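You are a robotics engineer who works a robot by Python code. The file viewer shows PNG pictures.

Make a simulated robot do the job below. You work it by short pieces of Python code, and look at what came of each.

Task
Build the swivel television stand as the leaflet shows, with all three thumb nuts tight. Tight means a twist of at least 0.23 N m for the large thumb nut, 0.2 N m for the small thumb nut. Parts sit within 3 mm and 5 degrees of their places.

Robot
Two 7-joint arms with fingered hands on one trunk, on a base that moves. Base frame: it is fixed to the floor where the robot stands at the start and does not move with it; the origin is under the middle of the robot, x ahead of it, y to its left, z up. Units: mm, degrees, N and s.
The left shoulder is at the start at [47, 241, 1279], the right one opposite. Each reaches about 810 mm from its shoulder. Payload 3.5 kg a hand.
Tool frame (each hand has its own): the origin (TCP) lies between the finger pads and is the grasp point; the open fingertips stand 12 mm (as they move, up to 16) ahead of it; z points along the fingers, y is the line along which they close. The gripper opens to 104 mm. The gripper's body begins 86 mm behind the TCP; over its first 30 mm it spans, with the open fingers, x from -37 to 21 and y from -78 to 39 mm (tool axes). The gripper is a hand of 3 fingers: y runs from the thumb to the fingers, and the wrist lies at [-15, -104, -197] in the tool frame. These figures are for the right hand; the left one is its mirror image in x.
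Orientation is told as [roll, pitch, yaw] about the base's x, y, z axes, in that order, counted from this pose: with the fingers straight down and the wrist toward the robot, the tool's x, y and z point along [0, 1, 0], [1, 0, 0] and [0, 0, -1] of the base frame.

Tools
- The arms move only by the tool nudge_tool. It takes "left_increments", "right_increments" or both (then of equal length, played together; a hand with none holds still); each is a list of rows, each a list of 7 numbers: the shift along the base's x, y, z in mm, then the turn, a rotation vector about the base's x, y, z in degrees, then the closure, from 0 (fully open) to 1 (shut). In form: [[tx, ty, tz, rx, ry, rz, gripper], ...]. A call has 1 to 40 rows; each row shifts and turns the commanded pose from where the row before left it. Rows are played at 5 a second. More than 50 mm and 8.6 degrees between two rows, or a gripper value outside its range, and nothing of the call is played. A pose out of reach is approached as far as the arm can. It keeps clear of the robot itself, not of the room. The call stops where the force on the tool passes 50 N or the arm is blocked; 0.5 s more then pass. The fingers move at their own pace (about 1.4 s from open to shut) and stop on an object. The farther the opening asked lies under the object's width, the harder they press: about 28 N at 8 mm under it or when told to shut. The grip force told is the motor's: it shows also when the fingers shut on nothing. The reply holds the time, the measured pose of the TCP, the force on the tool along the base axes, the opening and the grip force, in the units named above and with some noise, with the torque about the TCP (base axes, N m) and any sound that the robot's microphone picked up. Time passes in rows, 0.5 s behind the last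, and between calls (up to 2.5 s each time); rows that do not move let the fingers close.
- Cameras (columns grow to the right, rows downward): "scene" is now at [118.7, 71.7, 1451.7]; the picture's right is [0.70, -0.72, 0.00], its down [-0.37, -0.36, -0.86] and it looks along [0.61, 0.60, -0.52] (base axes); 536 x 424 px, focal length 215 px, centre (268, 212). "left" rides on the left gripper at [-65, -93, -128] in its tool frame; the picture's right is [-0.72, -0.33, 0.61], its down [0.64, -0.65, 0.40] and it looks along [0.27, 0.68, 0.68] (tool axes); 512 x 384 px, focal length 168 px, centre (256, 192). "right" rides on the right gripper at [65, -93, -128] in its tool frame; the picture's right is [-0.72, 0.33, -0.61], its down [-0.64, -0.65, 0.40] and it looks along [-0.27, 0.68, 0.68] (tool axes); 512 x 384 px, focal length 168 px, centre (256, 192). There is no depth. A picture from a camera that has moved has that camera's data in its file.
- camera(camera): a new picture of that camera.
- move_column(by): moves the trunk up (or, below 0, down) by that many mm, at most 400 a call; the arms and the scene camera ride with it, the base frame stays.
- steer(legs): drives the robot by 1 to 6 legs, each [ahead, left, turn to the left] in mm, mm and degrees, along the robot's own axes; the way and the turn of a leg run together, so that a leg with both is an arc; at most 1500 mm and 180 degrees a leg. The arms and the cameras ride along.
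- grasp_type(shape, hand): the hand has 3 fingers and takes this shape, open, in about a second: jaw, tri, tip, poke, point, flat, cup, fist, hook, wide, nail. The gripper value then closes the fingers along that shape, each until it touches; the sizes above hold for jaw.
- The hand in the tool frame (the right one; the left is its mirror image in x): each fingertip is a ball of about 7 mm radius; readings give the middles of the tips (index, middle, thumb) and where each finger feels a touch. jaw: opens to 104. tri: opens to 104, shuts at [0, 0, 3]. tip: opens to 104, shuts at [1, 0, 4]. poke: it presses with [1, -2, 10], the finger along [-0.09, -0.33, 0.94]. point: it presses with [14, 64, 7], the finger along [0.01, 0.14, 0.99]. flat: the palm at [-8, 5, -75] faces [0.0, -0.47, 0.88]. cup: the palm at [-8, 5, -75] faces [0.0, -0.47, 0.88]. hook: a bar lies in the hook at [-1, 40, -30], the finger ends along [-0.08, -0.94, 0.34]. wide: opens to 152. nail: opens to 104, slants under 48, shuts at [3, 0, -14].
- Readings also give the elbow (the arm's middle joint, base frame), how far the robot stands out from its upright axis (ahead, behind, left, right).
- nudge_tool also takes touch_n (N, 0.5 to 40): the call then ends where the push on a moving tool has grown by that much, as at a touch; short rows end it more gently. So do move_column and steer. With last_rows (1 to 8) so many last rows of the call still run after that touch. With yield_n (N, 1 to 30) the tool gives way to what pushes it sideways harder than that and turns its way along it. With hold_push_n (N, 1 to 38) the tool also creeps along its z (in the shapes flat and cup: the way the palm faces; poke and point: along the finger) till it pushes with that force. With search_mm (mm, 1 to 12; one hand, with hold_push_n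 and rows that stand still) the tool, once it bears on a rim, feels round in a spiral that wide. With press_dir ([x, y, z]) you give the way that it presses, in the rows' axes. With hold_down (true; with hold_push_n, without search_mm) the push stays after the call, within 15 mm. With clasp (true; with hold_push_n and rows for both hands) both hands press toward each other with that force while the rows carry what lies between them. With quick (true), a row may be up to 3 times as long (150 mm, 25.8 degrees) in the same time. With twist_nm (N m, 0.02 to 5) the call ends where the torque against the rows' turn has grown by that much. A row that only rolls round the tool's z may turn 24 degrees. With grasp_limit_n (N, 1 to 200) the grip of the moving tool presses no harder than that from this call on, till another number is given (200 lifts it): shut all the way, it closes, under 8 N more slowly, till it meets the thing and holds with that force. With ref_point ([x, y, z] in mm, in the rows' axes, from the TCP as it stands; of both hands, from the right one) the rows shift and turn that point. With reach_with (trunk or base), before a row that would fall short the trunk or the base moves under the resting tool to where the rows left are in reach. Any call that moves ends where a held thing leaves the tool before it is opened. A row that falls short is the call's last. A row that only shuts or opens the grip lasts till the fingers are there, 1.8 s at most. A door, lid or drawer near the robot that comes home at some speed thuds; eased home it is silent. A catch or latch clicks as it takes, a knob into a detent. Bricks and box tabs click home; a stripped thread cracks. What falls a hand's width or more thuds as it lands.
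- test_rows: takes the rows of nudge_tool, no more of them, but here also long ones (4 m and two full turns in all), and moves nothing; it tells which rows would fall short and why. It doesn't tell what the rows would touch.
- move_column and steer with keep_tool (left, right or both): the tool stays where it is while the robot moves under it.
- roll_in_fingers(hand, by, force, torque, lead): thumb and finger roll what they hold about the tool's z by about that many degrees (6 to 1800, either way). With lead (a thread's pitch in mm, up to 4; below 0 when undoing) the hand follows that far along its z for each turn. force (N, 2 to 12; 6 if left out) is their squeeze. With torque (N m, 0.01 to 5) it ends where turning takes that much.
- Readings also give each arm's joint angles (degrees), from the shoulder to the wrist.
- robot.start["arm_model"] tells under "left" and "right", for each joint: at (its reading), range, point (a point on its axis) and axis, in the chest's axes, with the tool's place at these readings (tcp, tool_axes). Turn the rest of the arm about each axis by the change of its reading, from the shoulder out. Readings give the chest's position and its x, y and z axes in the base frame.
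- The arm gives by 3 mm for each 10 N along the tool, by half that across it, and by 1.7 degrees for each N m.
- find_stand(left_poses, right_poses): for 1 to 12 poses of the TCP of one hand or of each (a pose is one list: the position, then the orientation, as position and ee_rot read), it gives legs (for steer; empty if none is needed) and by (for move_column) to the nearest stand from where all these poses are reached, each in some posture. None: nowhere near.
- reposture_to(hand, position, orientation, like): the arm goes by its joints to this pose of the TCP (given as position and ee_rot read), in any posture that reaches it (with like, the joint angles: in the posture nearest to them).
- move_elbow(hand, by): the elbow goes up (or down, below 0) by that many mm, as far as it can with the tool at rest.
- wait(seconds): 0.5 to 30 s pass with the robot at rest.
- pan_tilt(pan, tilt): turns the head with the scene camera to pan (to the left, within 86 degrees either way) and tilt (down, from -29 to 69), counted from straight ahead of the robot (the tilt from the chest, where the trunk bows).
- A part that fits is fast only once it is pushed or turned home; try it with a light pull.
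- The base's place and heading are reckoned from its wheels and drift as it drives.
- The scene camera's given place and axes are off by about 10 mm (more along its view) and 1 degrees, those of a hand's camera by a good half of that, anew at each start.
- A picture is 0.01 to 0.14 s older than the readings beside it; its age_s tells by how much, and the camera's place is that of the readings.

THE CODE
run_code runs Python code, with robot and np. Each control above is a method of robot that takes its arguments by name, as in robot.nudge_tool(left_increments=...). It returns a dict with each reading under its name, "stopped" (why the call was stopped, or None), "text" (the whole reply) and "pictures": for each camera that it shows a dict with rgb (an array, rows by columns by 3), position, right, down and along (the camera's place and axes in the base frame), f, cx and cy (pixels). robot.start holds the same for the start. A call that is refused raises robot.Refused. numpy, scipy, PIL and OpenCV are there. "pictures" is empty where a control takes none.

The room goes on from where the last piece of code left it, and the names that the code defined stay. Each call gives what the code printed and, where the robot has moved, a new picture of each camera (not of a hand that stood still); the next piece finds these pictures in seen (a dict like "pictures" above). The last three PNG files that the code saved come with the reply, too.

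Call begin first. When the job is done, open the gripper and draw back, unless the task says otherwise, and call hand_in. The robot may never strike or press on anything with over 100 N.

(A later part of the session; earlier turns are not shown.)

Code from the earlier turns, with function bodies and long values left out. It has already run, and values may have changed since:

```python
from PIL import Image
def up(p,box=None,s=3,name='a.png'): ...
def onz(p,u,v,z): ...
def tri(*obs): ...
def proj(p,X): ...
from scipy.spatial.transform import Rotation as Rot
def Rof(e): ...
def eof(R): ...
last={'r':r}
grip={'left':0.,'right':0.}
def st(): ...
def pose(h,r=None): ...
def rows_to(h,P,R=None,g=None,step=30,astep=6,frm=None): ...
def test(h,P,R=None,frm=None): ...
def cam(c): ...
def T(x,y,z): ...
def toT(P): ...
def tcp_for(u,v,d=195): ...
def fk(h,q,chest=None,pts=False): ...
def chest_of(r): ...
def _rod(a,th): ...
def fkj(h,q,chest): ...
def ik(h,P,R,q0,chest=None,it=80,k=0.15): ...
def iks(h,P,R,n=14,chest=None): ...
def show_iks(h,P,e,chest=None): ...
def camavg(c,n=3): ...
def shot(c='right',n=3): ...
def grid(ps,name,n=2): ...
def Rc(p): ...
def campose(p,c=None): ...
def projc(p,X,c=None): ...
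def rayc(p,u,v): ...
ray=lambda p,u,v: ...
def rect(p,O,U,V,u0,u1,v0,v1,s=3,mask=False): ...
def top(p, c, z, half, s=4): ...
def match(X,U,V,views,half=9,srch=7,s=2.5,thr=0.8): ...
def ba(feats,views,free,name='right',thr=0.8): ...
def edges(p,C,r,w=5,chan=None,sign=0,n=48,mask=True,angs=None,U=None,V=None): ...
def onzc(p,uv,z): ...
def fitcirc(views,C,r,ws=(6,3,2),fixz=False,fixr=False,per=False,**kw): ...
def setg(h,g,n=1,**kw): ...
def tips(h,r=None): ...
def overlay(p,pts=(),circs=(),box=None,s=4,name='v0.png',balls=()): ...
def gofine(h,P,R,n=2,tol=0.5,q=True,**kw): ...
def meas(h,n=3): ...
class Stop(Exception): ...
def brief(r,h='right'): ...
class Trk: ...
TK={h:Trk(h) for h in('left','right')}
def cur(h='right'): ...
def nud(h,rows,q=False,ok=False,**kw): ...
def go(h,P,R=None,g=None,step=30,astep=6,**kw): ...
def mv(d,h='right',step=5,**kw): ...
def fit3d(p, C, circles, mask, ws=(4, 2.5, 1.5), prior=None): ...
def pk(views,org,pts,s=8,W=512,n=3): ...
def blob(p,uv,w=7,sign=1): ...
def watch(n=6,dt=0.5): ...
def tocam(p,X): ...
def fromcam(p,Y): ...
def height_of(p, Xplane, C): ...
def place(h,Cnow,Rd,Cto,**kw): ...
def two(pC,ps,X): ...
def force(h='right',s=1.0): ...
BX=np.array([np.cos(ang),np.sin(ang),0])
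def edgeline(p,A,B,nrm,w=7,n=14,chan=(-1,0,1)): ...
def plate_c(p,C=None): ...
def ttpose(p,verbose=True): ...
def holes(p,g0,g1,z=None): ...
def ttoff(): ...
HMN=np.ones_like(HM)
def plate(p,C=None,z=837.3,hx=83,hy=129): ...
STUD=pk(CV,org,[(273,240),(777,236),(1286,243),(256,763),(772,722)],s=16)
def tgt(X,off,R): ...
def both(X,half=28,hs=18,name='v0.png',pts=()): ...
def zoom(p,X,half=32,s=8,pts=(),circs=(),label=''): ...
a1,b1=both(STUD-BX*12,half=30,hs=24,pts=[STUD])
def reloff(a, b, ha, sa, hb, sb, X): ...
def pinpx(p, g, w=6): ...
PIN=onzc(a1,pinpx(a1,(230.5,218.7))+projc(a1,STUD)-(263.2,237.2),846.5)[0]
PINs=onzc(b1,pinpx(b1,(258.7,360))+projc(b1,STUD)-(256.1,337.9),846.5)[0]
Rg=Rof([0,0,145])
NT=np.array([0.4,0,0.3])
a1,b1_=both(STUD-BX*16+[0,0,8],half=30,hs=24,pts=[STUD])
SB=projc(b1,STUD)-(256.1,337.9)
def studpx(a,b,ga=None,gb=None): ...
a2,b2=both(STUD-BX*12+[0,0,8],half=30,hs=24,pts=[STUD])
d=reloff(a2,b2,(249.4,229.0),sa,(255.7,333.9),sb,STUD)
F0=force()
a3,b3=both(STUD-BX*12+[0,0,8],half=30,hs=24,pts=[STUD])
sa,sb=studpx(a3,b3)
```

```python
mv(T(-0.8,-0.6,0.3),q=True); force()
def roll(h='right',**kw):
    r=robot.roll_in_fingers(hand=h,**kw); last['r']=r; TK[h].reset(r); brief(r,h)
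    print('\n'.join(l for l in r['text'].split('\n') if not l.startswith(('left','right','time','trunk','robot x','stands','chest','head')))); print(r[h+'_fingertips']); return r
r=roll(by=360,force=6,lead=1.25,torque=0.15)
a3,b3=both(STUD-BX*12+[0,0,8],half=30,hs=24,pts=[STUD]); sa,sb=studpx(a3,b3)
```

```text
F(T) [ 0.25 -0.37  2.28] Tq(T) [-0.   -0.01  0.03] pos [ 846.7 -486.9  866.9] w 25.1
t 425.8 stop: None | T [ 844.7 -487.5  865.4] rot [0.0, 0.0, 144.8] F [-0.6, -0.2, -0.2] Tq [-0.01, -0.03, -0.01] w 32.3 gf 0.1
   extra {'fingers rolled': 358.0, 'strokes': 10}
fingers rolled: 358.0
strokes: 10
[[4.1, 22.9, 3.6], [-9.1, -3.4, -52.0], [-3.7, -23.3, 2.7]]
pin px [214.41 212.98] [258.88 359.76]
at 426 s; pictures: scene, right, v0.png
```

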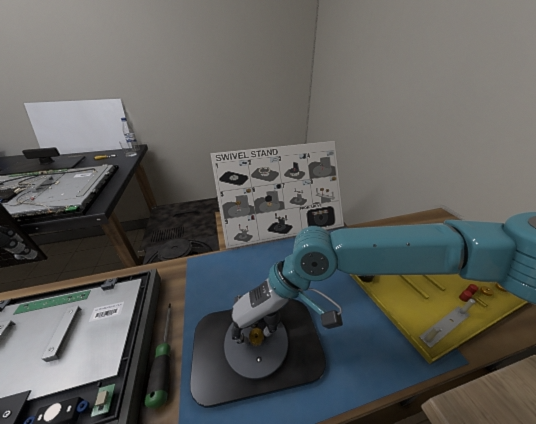

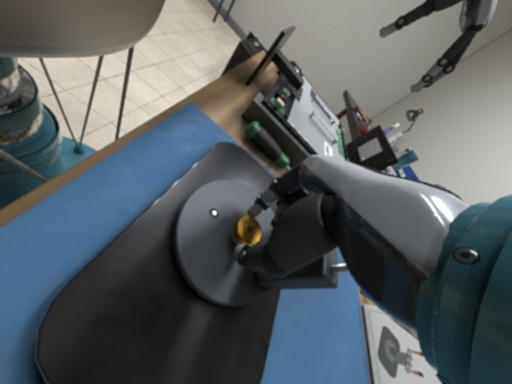

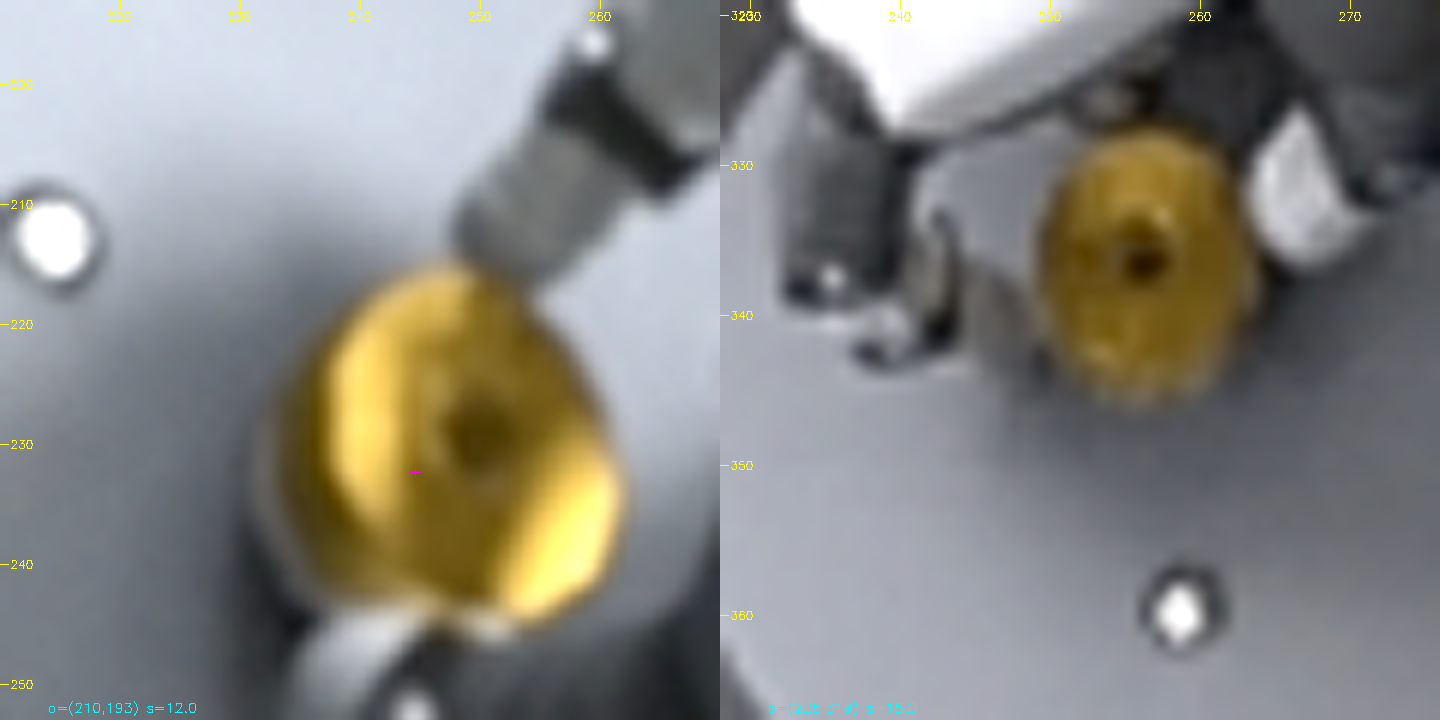

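```python
def nutz(a,b,ha,hb):
    sa,sb=studpx(a,b); return reloff(a,b,ha,sa,hb,sb,STUD)
nutz(a3,b3,(249.6,229.3),(256.3,335.9))
r=roll(by=900,force=6,lead=1.25,torque=0.12)
a3,b3=both(STUD-BX*12+[0,0,8],half=30,hs=24,pts=[STUD]); sa,sb=studpx(a3,b3)
```

```text
pin px [214.41 212.98] [258.88 359.76]
held-target (T) [-0.61 -0.66  7.47] [0.5, 0.5] anchor shifts [-1.77  1.29] [-4.53  1.08]
t 475.5 stop: None | T [ 846. -486.  863.] rot [0.0, -0.1, 145.2] F [-0.5, 0.0, 0.0] Tq [-0.01, -0.04, 0.0] w 33.2 gf 0.2
   extra {'right_mean force': [0.3, -0.12, 0.15], 'fingers rolled': 897.0, 'strokes': 24}
fingers rolled: 897.0
strokes: 24
[[5.1, 23.6, 3.8], [-8.2, -2.4, -51.0], [-6.7, -24.4, 2.8]]
pin px [215.89 211.8 ] [258.87 359.78]
at 475 s; pictures: scene, right, v0.png
```

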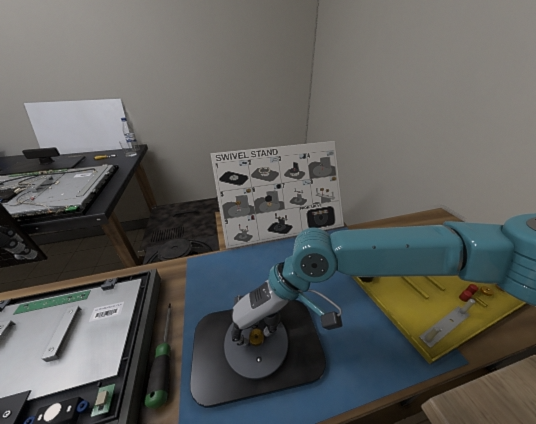

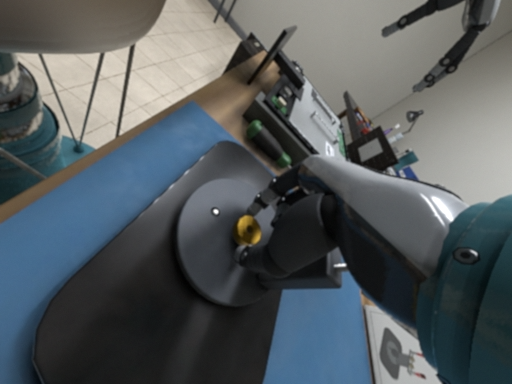

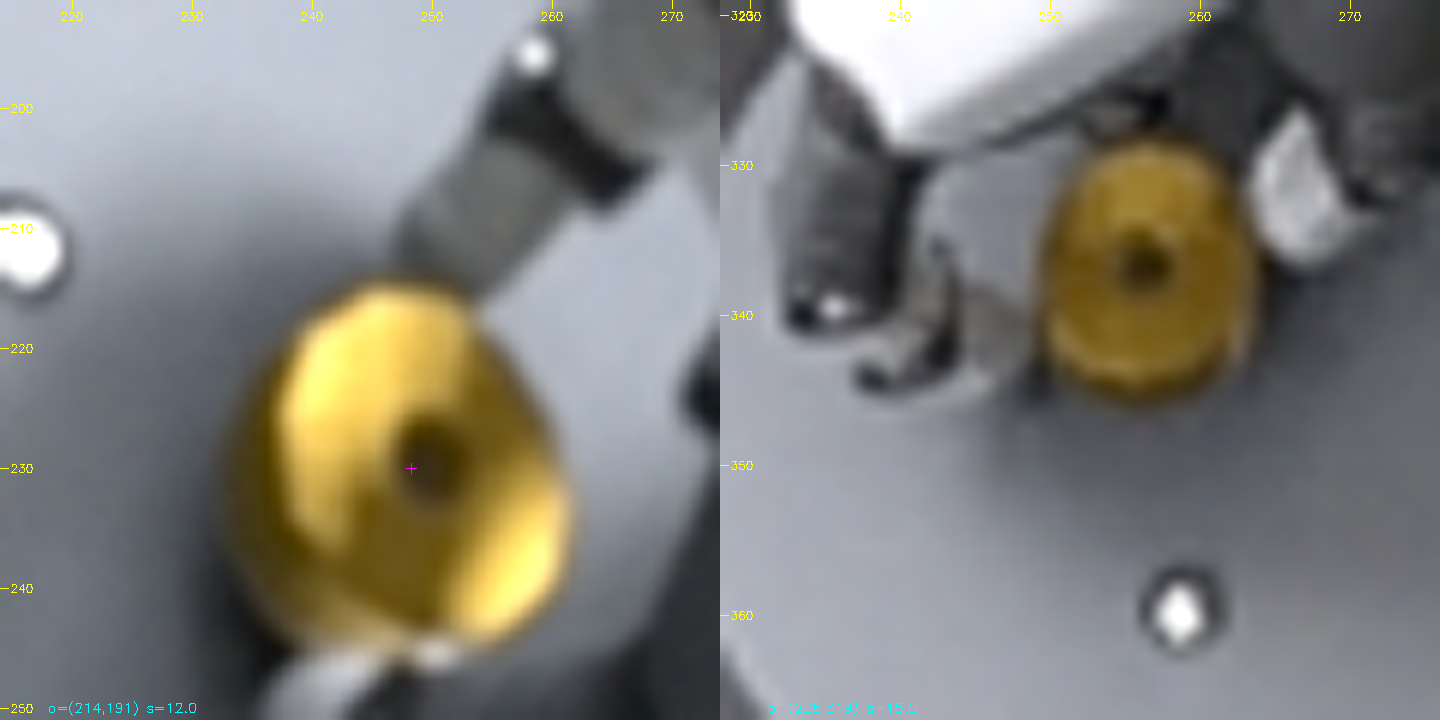

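```python
nutz(a3,b3,(249.7,229.4),(256.3,336.5))
r=roll(by=720,force=6,lead=1.25,torque=0.12)
a3,b3=both(STUD-BX*12+[0,0,8],half=30,hs=24,pts=[STUD]); sa,sb=studpx(a3,b3)
```

```text
pin px [215.89 211.8 ] [258.87 359.78]
held-target (T) [-0.2  -0.62  3.98] [0.6, 0.6] anchor shifts [ 0.04 -0.22] [-4.52  1.06]
t 510.5 stop: the twist at the wrist rose to the torque asked for | T [ 845.8 -487.   860.3] rot [0.2, -0.1, 113.5] F [-0.3, 0.5, 0.6] Tq [0.01, -0.01, 0.01] w 27.3 gf 0.0
   extra {'right_mean force': [-0.46, 0.11, -0.12], 'fingers rolled': 348.0, 'strokes': 11}
fingers rolled: 348.0
strokes: 11
stopped: the twist at the wrist rose to the torque asked for
[[0.1, 19.4, 4.0], [-7.8, -3.8, -49.9], [-0.6, -20.9, 4.2]]
pin px [211.05 230.43] [259.05 359.81]
at 511 s; pictures: scene, right, v0.png
```

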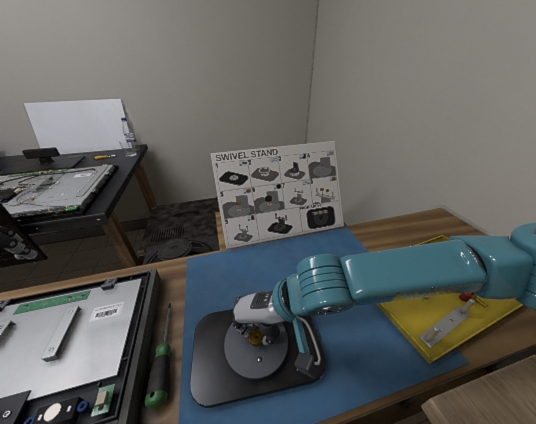

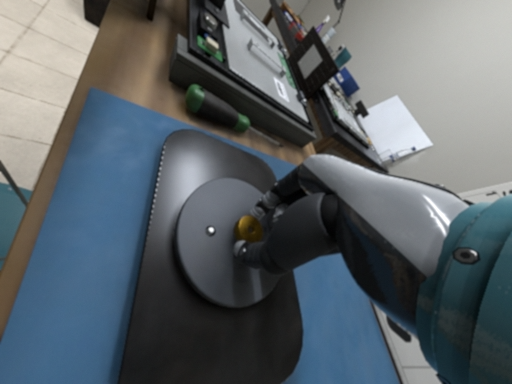

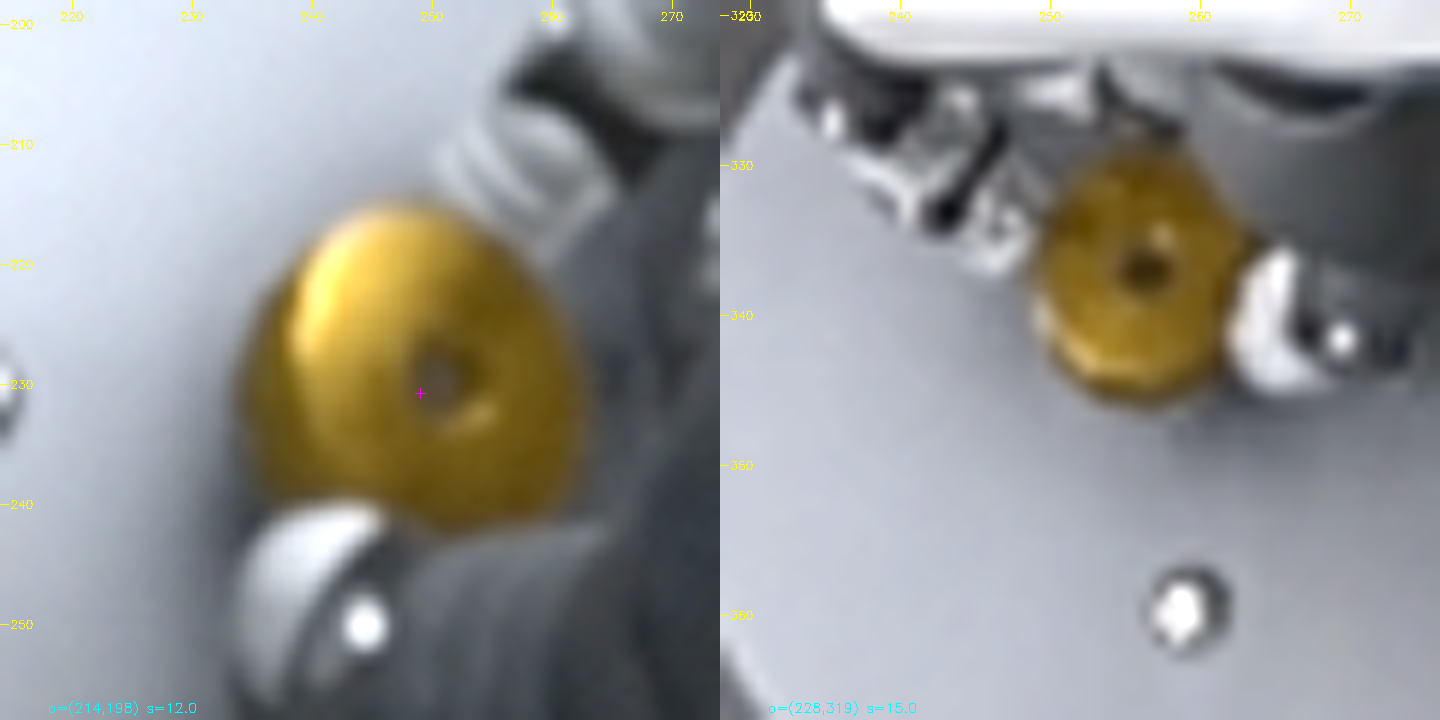

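```python
d=nutz(a3,b3,(250.8,230.0),(256.3,336.8))
P,R=cur(); print('nut axis in tool',R.T@(fromcam(a3,tocam(a3,onzc(a3,(250.8,230),P[2]+0.5)[0]))-P))
grip['right']=0.62; setg('right',0.6,grasp_limit_n=200)
NC=np.array([P[0],P[1],P[2]-3.0])+T(0.3,-0.3,0)   # pinch centre on the nut's axis
def Rlean(yaw,lean):  # lean about the tool's y, wrist toward tool +x
    return Rof([0,0,yaw])@Rot.from_rotvec([0,-lean,0],degrees=True).as_matrix()
Rl_=Rlean(160,14); print(toT(-Rl_[:,2]))
PC=np.array([0,-0.5,3.4])
print(test('right',tgt(NC,PC,Rl_),Rl_,cur()))
go('right',tgt(NC+[0,0,3],PC,Rof([0,0,145])),[0,0,145],astep=4,touch_n=3,q=True)
go('right',tgt(NC+[0,0,1],PC,Rl_),Rl_,astep=3,touch_n=3)
a3,b3=both(STUD-BX*5+[0,0,8],half=30,hs=40,pts=[STUD]); print(toT(tips('right')),last['r']['right_joint angles'])
```

```text
pin px [211.05 230.43] [259.05 359.81]
held-target (T) [0.61 0.03 1.82] [0.5, 0.5] anchor shifts [-0.66 -0.  ] [-4.68  1.02]
nut axis in tool [-1.39 -0.51 -0.51]
g 0.6 w 41.7 gf 0.0 [[0.5, 28.7, 3.7], [-9.2, -3.8, -47.2], [0.3, -28.1, 3.0]] F [-1.0, -0.8, 0.0]
[-0.24 -0.04  0.97]
every row is in reach
right fingertips at the last pose, as now bent (base frame): [[819.0, 498.0, 856.0], [848.0, 484.0, 908.0], [871.0, 479.0, 857.0]]
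t 515.4 stop: None | T [ 844.5 -488.9  861.5] rot [-13.8, -0.1, 159.8] F [0.7, -0.5, -0.3] Tq [0.01, -0.01, -0.05] w 42.3 gf 0.2
[[ 839.97 -460.51  857.84]
 [ 842.84 -493.08  909.53]
 [ 849.67 -516.47  858.47]] [91.6, 24.8, -101.3, 107.9, 90.9, -40.6, -41.5]
at 515 s; pictures: scene, right, v0.png
```

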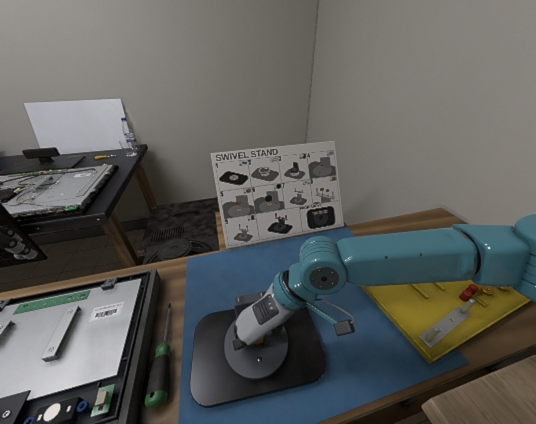

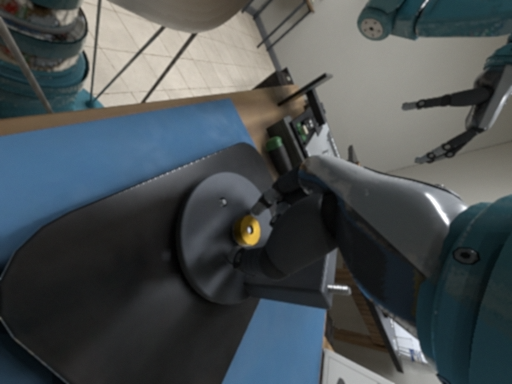

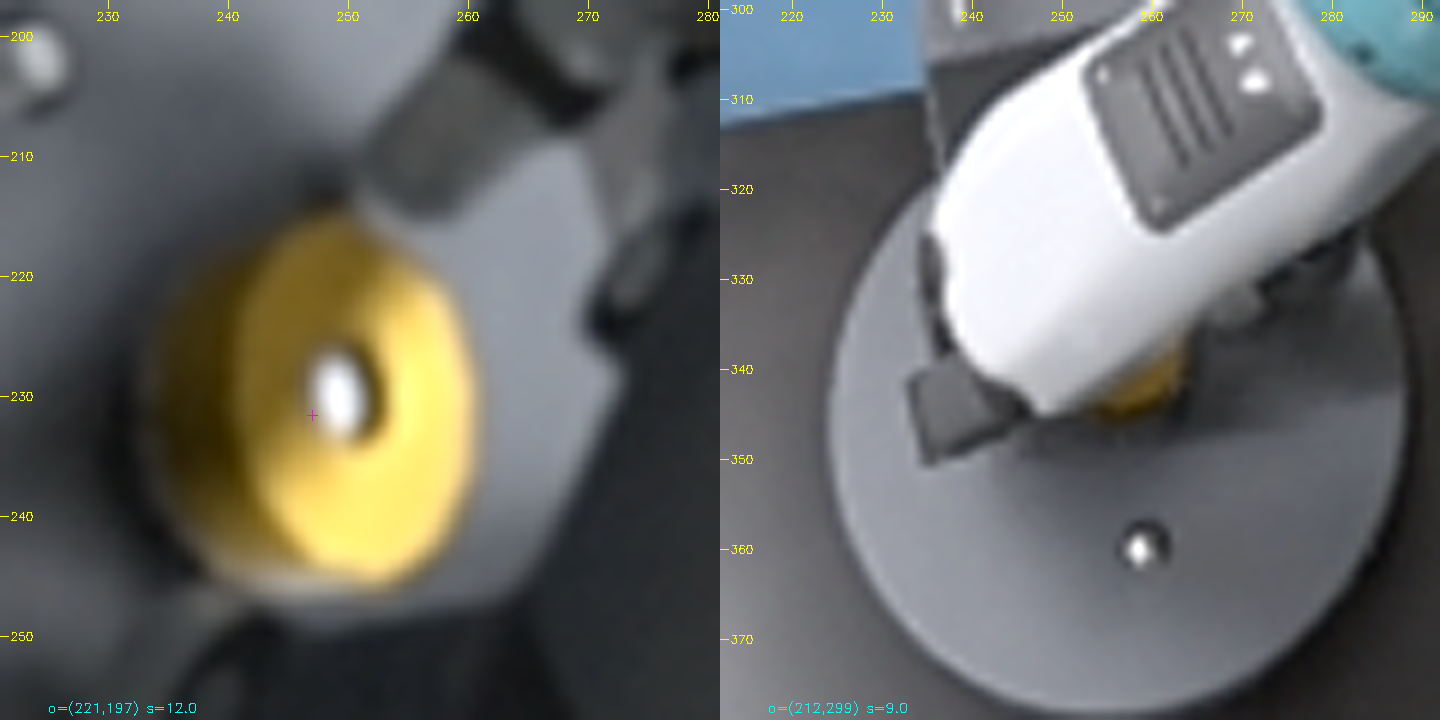

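```python
Xn=onzc(a3,(250.8,230.3),860.5)[0]; tp=tips('right')[[0,2]].mean(0); print(toT(Xn),toT(tp),toT(cur()[0]+cur()[1]@PC))
def tq(h='right',n=4):
    Ts=[];Fs=[]
    for i in range(n):
        r=robot.wait(seconds=0.5); last['r']=r; Ts.append(r[h+'_wrist_torque']); Fs.append(r[h+'_mean force'])
    return np.mean(Ts,0),np.mean(Fs,0)
T0,F0=tq(n=6); print('free',T0,F0)
mv((Xn-(cur()[0]+cur()[1]@PC))*[0.7,0.7,0]+[0,0,-0.7],q=True)
r=setg('right',0.9,4,grasp_limit_n=22); print(r.get('right_touch'))
def turn(deg,PC=PC,h='right',**kw):
    P,R=cur(h); C=P+R@PC; Rd=Rot.from_rotvec([0,0,deg],degrees=True).as_matrix()
    return go(h,C+Rd@(P-C),Rd@R,astep=1.5,q=True,**kw)
def rep(h='right'):
    Tq,F=tq(h); r=last['r']; P,R=pose(h); Tc=Tq-T0+np.cross(-R@PC/1000,F-F0)
    print('yaw %.1f'%r[h+'_ee_rot'][2],'Tz %.3f'%Tc[2],'T',toT(Tc),'F',toT(F),'w',r[h+'_grip_width'],'gf',r[h+'_grip_force'],r[h+'_fingertips'][0],r[h+'_fingertips'][2]); return Tc[2],F
rep()
for i in range(10):
    turn(-3); t,F=rep()
    if t>0.30 or np.linalg.norm(F)>8: break
```

```text
[ 847.72 -485.31  860.5 ] [ 844.82 -488.49  858.15] [ 845.87 -487.96  858.27]
free [-0.   -0.01  0.01] [-0.08 -0.08  0.06]
g 0.9 w 25.7 gf 21.6 [[3.8, 16.8, 3.6], [-9.3, -3.2, -58.2], [0.2, -20.1, 2.5]] F [3.7, 1.4, -0.1]
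[[2.7, 12.5, 4.7], None, [0.9, -16.0, 2.0]]
yaw 160.1 Tz 0.142 T [-0.03  0.02  0.14] F [-0.63 -2.04  0.02] w 24.0 gf 22.3 [-0.6, 17.0, 3.0] [0.0, -21.2, 2.5]
yaw 157.0 Tz 0.099 T [-0.03  0.01  0.1 ] F [ 1.98 -2.67  0.33] w 24.0 gf 22.1 [-0.6, 17.0, 3.0] [0.0, -21.2, 2.5]
yaw 153.9 Tz 0.057 T [0.03 0.02 0.06] F [ 3.84 -1.86 -0.02] w 23.7 gf 22.1 [1.1, 16.2, 2.8] [0.4, -19.6, 2.4]
yaw 151.0 Tz 0.122 T [0.04 0.   0.12] F [ 5.44 -2.5   1.09] w 23.3 gf 21.7 [1.1, 16.2, 2.8] [0.4, -19.6, 2.4]
yaw 148.1 Tz 0.171 T [0.03 0.02 0.17] F [ 5.72 -4.49  1.94] w 23.5 gf 22.0 [0.7, 17.4, 3.2] [0.4, -19.6, 2.4]
yaw 145.1 Tz 0.234 T [0.04 0.01 0.23] F [ 7.42 -4.24  0.61] w 23.4 gf 22.4 [0.7, 17.4, 3.2] [0.0, -19.0, 2.2]
at 537 s; pictures: scene, right
```

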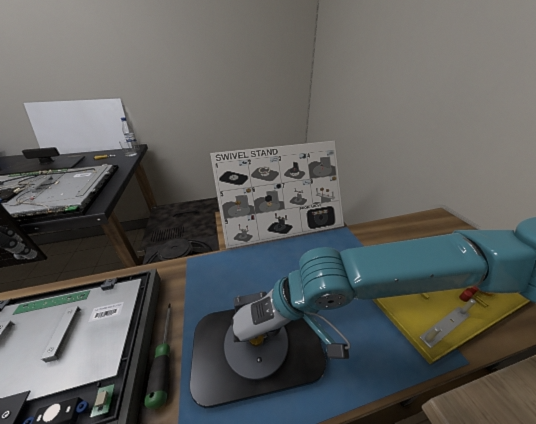

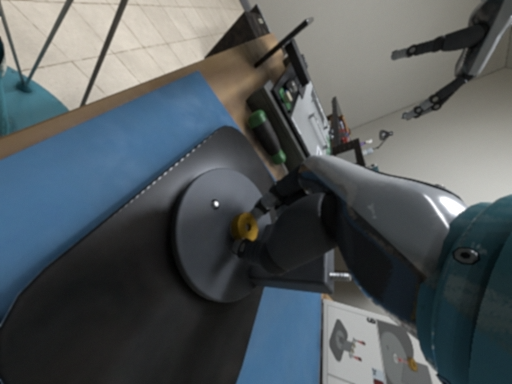

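```python
PC=np.array([0.3,-1.3,3.0])
mv(F*[1,1,0]*0.17,q=True); t,F=rep()
for i in range(7):
    if np.linalg.norm(F[:2])>3: mv(F*[1,1,0]*0.15,q=True)
    turn(-2.5); t,F=rep()
    if t>0.32 or np.linalg.norm(F)>9: break
print([k for k in last['r'] if 'sound' in k or 'hear' in k])
```

```text
yaw 145.2 Tz 0.205 T [0.01 0.02 0.2 ] F [ 6.96 -4.26  2.13] w 21.1 gf 21.9 [-0.2, 16.4, 2.8] [1.9, -18.8, 2.7]
yaw 142.6 Tz 0.147 T [0.02 0.   0.15] F [ 7.18 -4.32  1.47] w 21.7 gf 22.0 [0.9, 15.9, 3.9] [1.9, -18.8, 2.7]
yaw 140.1 Tz 0.199 T [ 0.07 -0.    0.2 ] F [ 4.75 -3.37  0.04] w 21.1 gf 21.8 [0.2, 15.8, 2.9] [1.5, -19.5, 1.8]
yaw 138.0 Tz 0.203 T [0.06 0.   0.2 ] F [ 3.67 -1.31  0.21] w 20.9 gf 22.2 [0.1, 16.4, 4.2] [0.4, -18.3, 1.9]
yaw 135.5 Tz 0.213 T [0.08 0.   0.21] F [ 2.93 -0.55 -0.04] w 20.9 gf 22.0 [0.1, 16.4, 4.2] [0.4, -18.3, 1.9]
yaw 132.6 Tz -0.018 T [ 0.05  0.02 -0.02] F [ 7.41 -3.44  2.69] w 8.6 gf 2.4 [0.7, 8.0, 3.0] [0.1, -1.7, -1.3]
  tracker off by [-2.35  1.25  4.4 ]
t 555.6 stop: stopped in row 2 (right hand): the held thing left the tool; the commanded pose is now the measured one | T [ 854.5 -486.6  864.4] rot [-14.2, -0.3, 132.5] F [-0.5, -0.8, 0.3] Tq [0.0, 0.0, -0.02] w 9.9 gf 0.0
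Traceback (most recent call last):
  File "code80", line 6, in <module>
    turn(-2.5); t,F=rep()
    ~~~~^^^^^^
  File "code79", line 13, in turn
    return go(h,C+Rd@(P-C),Rd@R,astep=1.5,q=True,**kw)
  File "code30", line 29, in go
    return nud(h,rows_to(h,P,R,g,step,astep,frm=cur(h)),**kw)
  File "code30", line 26, in nud
    if r['stopped'] and not ok: raise Stop(r['stopped'])
                                ^^^^^^^^^^^^^^^^^^^^^^^^
Stop: stopped in row 2 (right hand): the held thing left the tool; the commanded pose is now the measured one
at 556 s; pictures: scene, right
```

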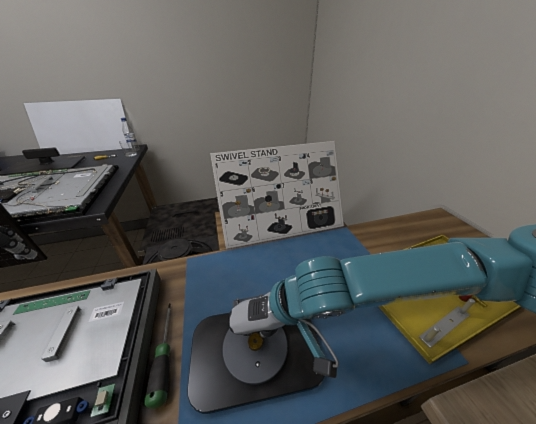

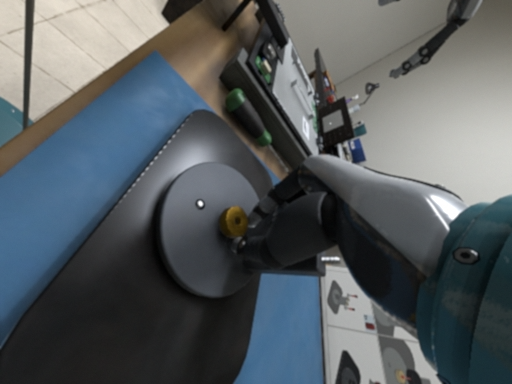

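```python
print(toT(tips('right')))
mv([0,0,12],step=4,q=True,touch_n=3)
mv(-BX*25+[0,0,30],step=8,q=True,touch_n=3)
setg('right',0.6,grasp_limit_n=200)
go('right',T(820,-560,960),[0,0,125],q=True)
def survey():
    V=[]
    for P,e in [(T(860,-600,960),[0,0,100]),(T(900,-560,975),[0,0,55]),(T(830,-520,975),[0,-10,55]),(T(950,-520,985),[0,10,65])]:
        r=go('right',P,e,q=True); V.append(shot())
    return V
CV2=survey()
grid([top(p,(840,-490),837.3,150,2) for p in CV2],'v0.png')
```

```text
[[ 858.65 -474.33  860.32]
 [ 850.88 -489.79  912.76]
 [ 849.34 -505.16  860.25]]
g 0.6 w 38.0 gf 0.0 [[0.2, 28.4, 3.5], [-9.5, -3.9, -47.5], [-0.3, -28.7, 3.4]] F [0.0, -0.2, 0.3]
at 567 s; pictures: scene, right, v0.png
```

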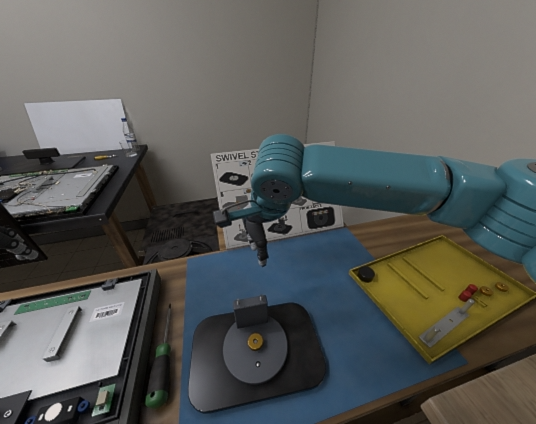

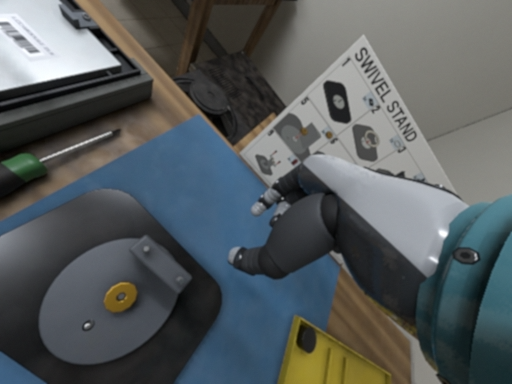

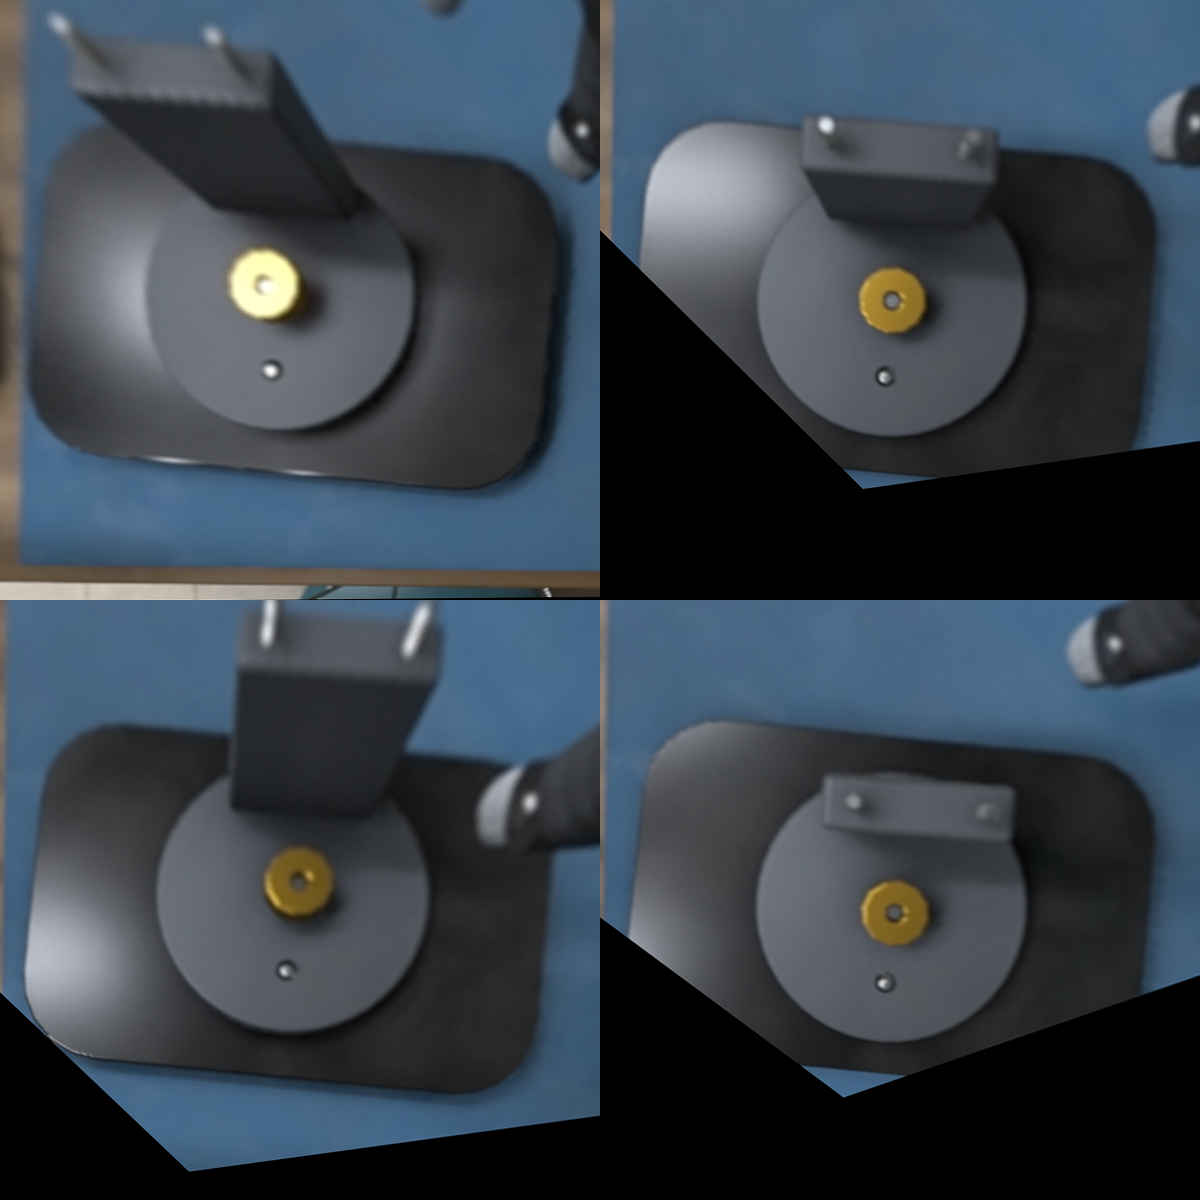

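```python
NUTB,rn=fitcirc(CV2[1:],T(838,-486,861),15,ws=(4,2),chan=[1,0,-1],sign=-1,mask=False,per=True)
DISC2,rd=fitcirc(CV2,T(838,-486,847),65,ws=(3,2),chan=[.33]*3,sign=-1,mask=HMN,angs=np.arange(140,400,5),per=True)
go('right',T(800,-560,975),[0,0,110],q=True)
for sh in('tri','jaw'):
    r=robot.grasp_type(shape=sh,hand='right'); last['r']=r; print(sh)
    for g in(0.55,0.72,0.8): setg('right',g)
```

```text
circle [ 837.58 -485.45  860.58] r 15.10 n 144 views 3 mad 0.29
     [ 837.95 -486.09] 14.94 48
     [ 837.54 -485.08] 15.24 48
     [ 837.26 -485.3 ] 15.03 48
circle [ 838.5  -484.71  847.88] r 64.96 n 185 views 4 mad 0.46
     [ 838.57 -485.14] 64.13 34
     [ 838.57 -485.74] 64.59 48
     [ 837.7 -484.4] 65.11 52
     [ 838.34 -484.6 ] 65.01 51
tri
g 0.55 w 45.4 gf 0.1 [[8.8, 30.1, 3.7], [-9.3, 29.6, 4.4], [-0.8, -31.0, 3.3]] F [0.1, 0.2, -0.3]
g 0.72 w 27.8 gf 0.0 [[9.1, 20.8, 4.1], [-9.3, 20.9, 3.7], [-0.1, -21.2, 3.1]] F [1.1, 0.0, 0.2]
g 0.8 w 18.7 gf 0.0 [[7.5, 16.7, 3.4], [-9.5, 15.8, 4.4], [0.9, -14.6, 2.4]] F [-0.4, 0.7, 0.0]
jaw
g 0.55 w 46.5 gf 0.1 [[6.1, 29.1, 4.0], [-10.5, 30.0, 3.4], [-0.4, -30.8, 2.8]] F [0.2, 0.5, -0.9]
g 0.72 w 30.0 gf 0.0 [[6.2, 22.6, 2.9], [-11.6, 22.7, 3.6], [-0.7, -23.6, 3.2]] F [-0.4, 0.2, 0.5]
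g 0.8 w 19.6 gf 0.0 [[6.7, 17.3, 3.9], [-11.2, 16.8, 3.0], [0.1, -17.1, 2.7]] F [-0.4, -0.4, -1.1]
at 579 s; pictures: scene, right
```

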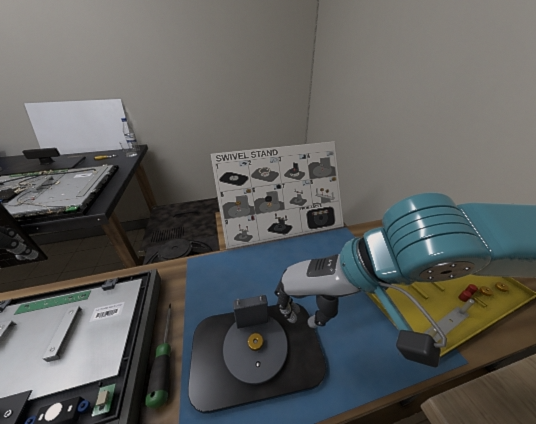

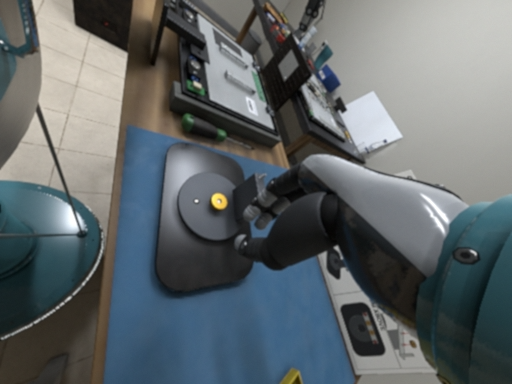

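```python
r=robot.grasp_type(shape='tri',hand='right'); last['r']=r; setg('right',0.56)
NC=T(838.0,-485.1,857.7); PC=np.array([0,0.5,3.6]); Rl_=Rlean(160,3)
go('right',tgt(NC+[0,0,60]-BX*25,PC,Rl_),Rl_,q=True)
go('right',tgt(NC+[0,0,20]-BX*15,PC,Rl_),Rl_,step=8,touch_n=3,q=True)
go('right',tgt(NC+[0,0,12],PC,Rl_),Rl_,step=4,touch_n=3,q=True)
go('right',tgt(NC,PC,Rl_),Rl_,step=3,touch_n=3)
a3,b3=both(NC,half=30,hs=40,pts=[NUTB]); print(toT(tips('right')))
X,_=fitcirc([a3],NUTB,15,ws=(3,2),fixz=True,fixr=True,chan=[1,0,-1],sign=-1,mask=False,angs=np.arange(60,200,5))
```

```text
g 0.56 w 44.3 gf 0.0 [[8.5, 29.5, 3.6], [-8.5, 28.7, 3.8], [-0.5, -30.0, 2.8]] F [1.1, -0.9, -0.4]
t 588.8 stop: None | T [ 837.8 -485.   863. ] rot [-2.8, -0.3, 159.9] F [0.2, 0.3, 0.0] Tq [-0.01, 0.03, 0.03] w 45.3 gf 0.0
[[ 824.88 -456.64  858.67]
 [ 841.44 -455.18  859.77]
 [ 843.41 -516.04  859.64]]
circle [ 839.63 -482.11  860.58] r 15.00 n 28 views 1 mad 0.08
at 589 s; pictures: scene, right, v0.png
```

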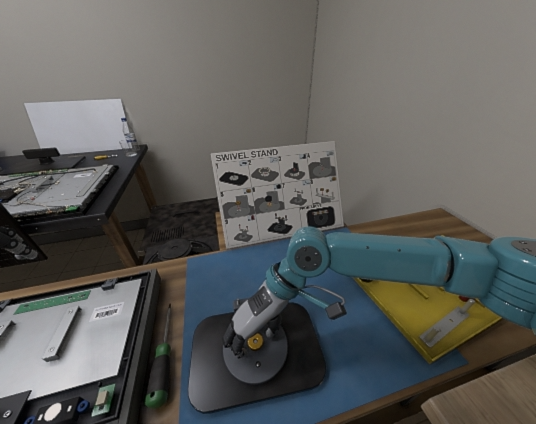

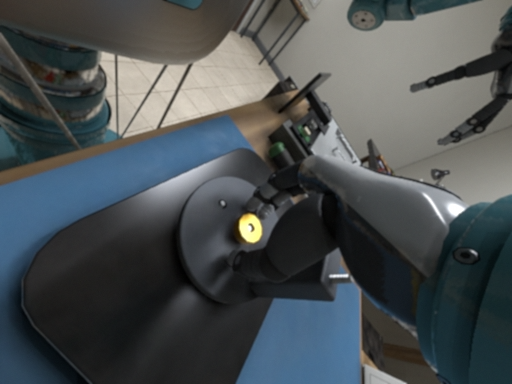

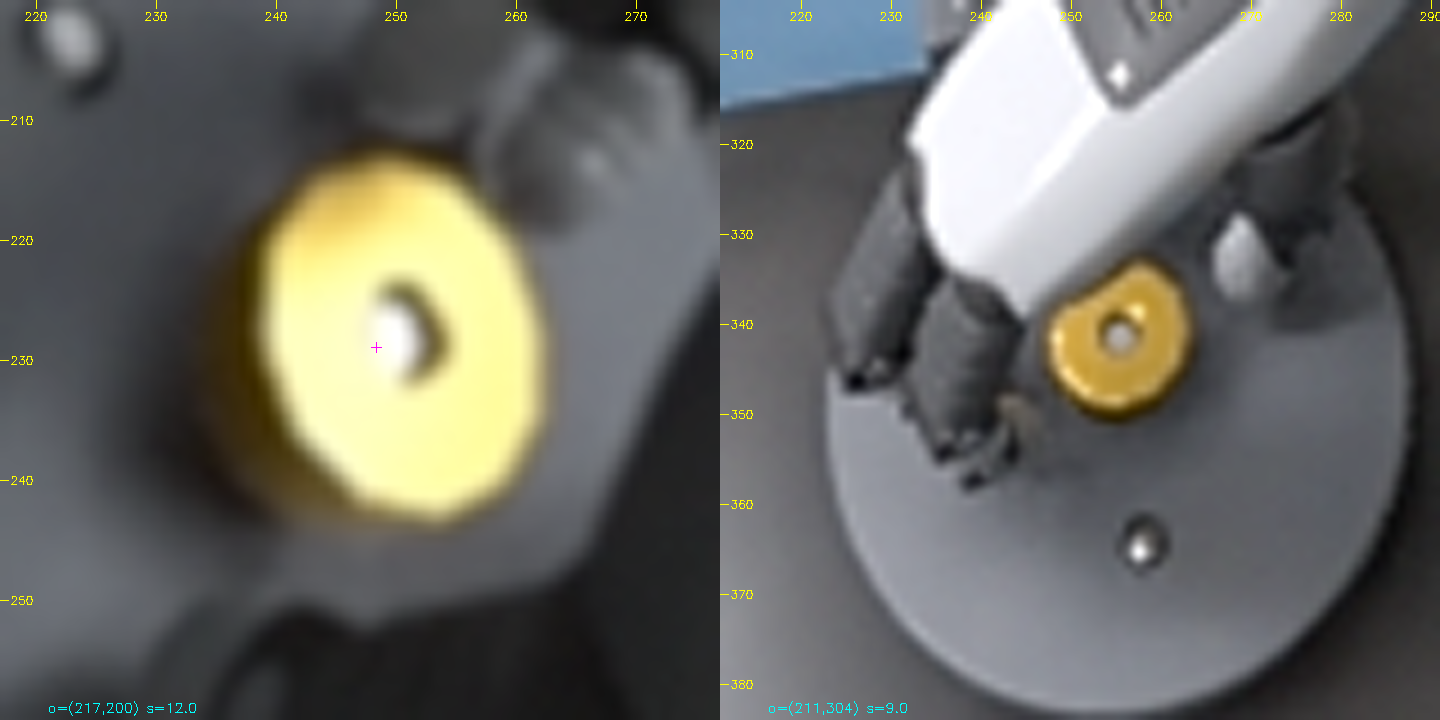

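```python
setg('right',0.64)
for i in range(5):
    mv([0,0,-1],q=True); F=force(s=0.6)
    if F[2]>0.7: break
print(last['r'].get('right_touch'))
mv([0,0,1.2],q=True)
T0,F0=tq(n=6); print('free',T0,F0)
r=setg('right',1.0,4,grasp_limit_n=8); print(r.get('right_touch')); t,F=rep()
if np.linalg.norm(F[:2])>1: mv(F*[1,1,0]*0.4,q=True); t,F=rep()
r=setg('right',1.0,4,grasp_limit_n=200); print(r.get('right_touch')); t,F=rep()
a3,b3=both(NC,half=30,hs=40)
```

```text
g 0.64 w 36.0 gf 0.0 [[8.8, 24.0, 3.6], [-9.3, 25.9, 4.2], [0.7, -24.5, 3.0]] F [-0.8, -0.4, 0.3]
  F(T) [-0.06 -0.26  0.1 ] Tq(T) [-0.04  0.   -0.01] pos [ 836.4 -485.1  860.1] w 35.0
  F(T) [0.21 0.08 3.81] Tq(T) [0.01 0.08 0.  ] pos [ 837.6 -484.4  860.5] w 35.2
[[12.1, 26.8, 11.9], None, [3.5, -30.3, 12.5]]
free [-0.01 -0.03 -0.01] [ 0.07 -0.15  1.79]
g 1.0 w 15.9 gf 6.5 [[9.5, 14.9, 4.3], [-9.4, 14.2, 3.0], [-2.5, -15.7, 3.4]] F [-0.2, 1.8, 0.0]
[[7.9, 13.2, 3.7], [-7.4, 12.3, 2.5], [-0.6, -13.3, 2.3]]
yaw 160.0 Tz 0.017 T [0.03 0.02 0.02] F [3.13 0.96 1.9 ] w 12.1 gf 7.5 [8.4, 13.8, 4.3] [-3.0, -14.2, 2.7]
yaw 159.9 Tz -0.040 T [ 0.42 -0.09 -0.04] F [3.13 1.99 2.21] w 12.2 gf 7.8 [8.3, 15.6, 5.3] [-3.0, -13.7, 3.6]
g 1.0 w 5.0 gf 26.1 [[9.7, 15.2, 3.9], [-9.0, 5.9, 4.0], [-8.9, -5.6, -0.1]] F [-3.3, 11.0, 2.2]
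[[8.3, 12.7, 4.0], [-5.9, 3.8, 4.2], [-7.7, -6.3, -0.3]]
yaw 159.7 Tz -0.059 T [ 0.03 -0.02 -0.06] F [6.77 8.57 1.56] w 1.8 gf 28.4 [6.4, 11.0, 3.7] [-9.9, 4.1, -3.5]
at 605 s; pictures: scene, right, v0.png
```

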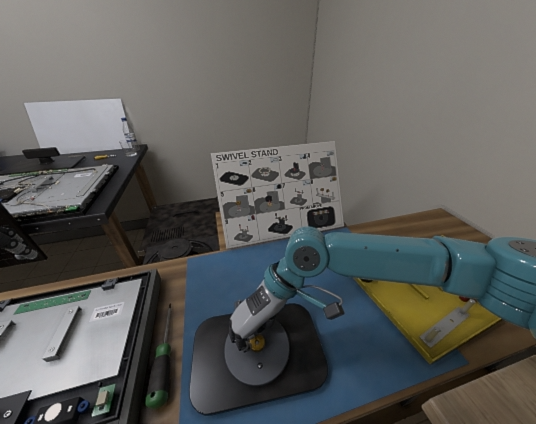

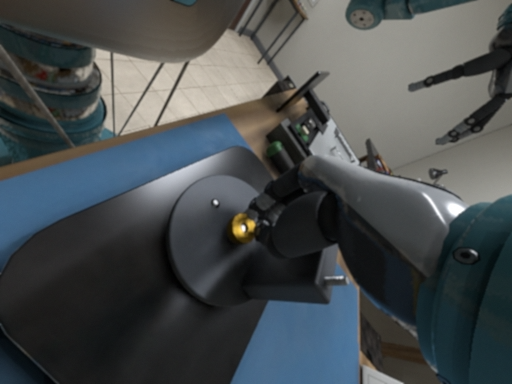

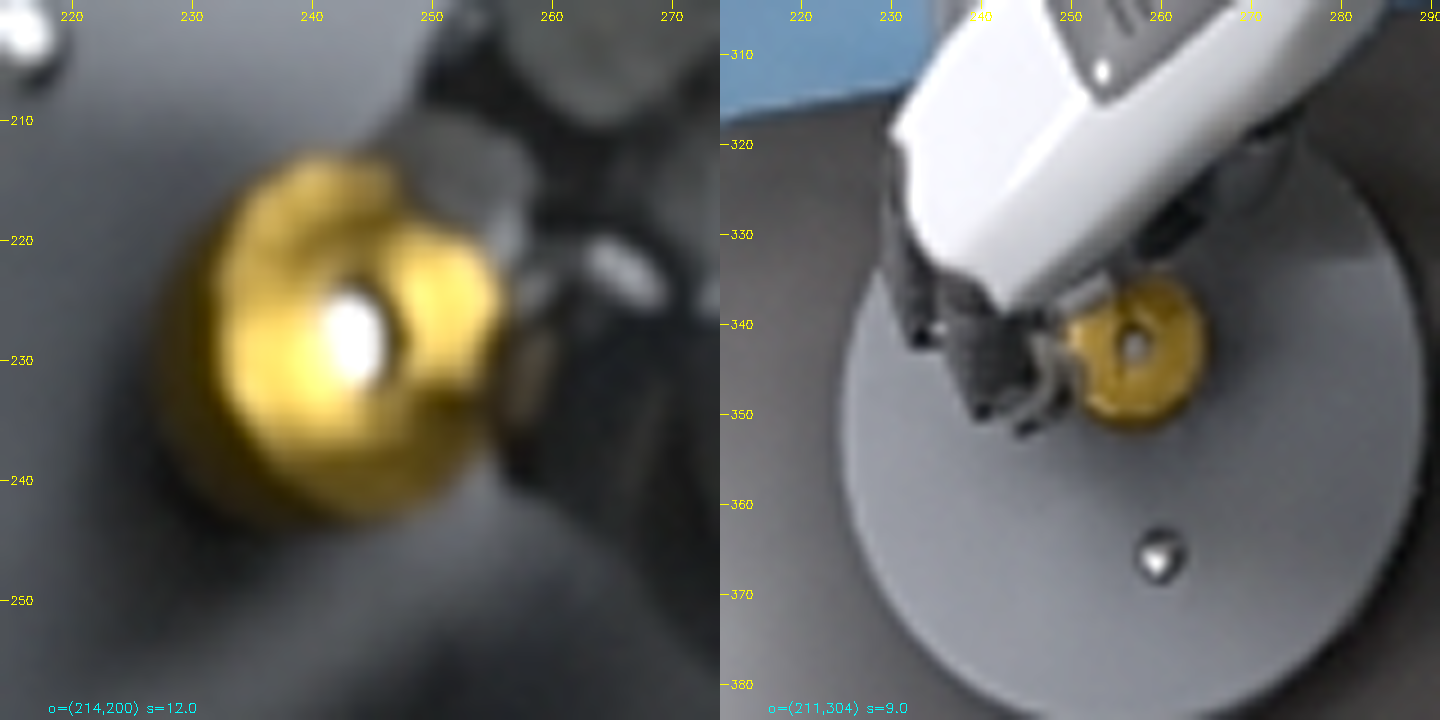

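```python
setg('right',0.5,3)
TK['right'].reset(last['r'])
mv([0,0,25],step=4,q=True,touch_n=3)
mv(-BX*15+[0,0,15],step=6,q=True,touch_n=3)
r=robot.grasp_type(shape='tip',hand='right'); last['r']=r; setg('right',0.56)
def nutfit(p,guess,z=861.5,r=15):
    X,_=fitcirc([p],np.r_[guess[:2],z],r,ws=(5,3,2),fixz=True,fixr=True,chan=[1,0,-1],sign=-1,mask=False,angs=None); return X
go('right',T(800,-560,940),[0,0,125],q=True); v1=shot()
go('right',T(880,-580,965),[0,0,75],q=True); v2=shot()
go('right',T(900,-560,975),[0,0,55],q=True); v3=shot()
DISC2,rd=fitcirc([v1,v2,v3],T(835,-488,848),65,ws=(6,3,2),chan=[.33]*3,sign=-1,mask=HMN,angs=np.arange(140,400,5),per=True)
NUTB=nutfit(v3,DISC2)
grid([top(p,(840,-490),837.3,150,2) for p in (v2,v3)],'v0.png')
```

```text
g 0.5 w 53.3 gf 0.2 [[9.2, 32.6, 4.2], [-8.2, 32.9, 3.6], [-0.2, -33.9, 3.3]] F [-0.1, 0.4, -0.1]
g 0.56 w 43.7 gf 0.1 [[-0.3, 28.9, 4.0], [-8.7, -3.9, -47.3], [0.0, -29.4, 3.1]] F [0.1, 0.7, -0.2]
circle [ 835.45 -487.93  848.99] r 64.32 n 123 views 3 mad 0.57
     [ 836.02 -488.25] 64.34 30
     [ 835.66 -488.84] 64.04 41
     [ 834.53 -487.26] 64.22 52
circle [ 833.94 -487.42  861.5 ] r 15.00 n 48 views 1 mad 0.19
at 618 s; pictures: scene, right, v0.png
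```

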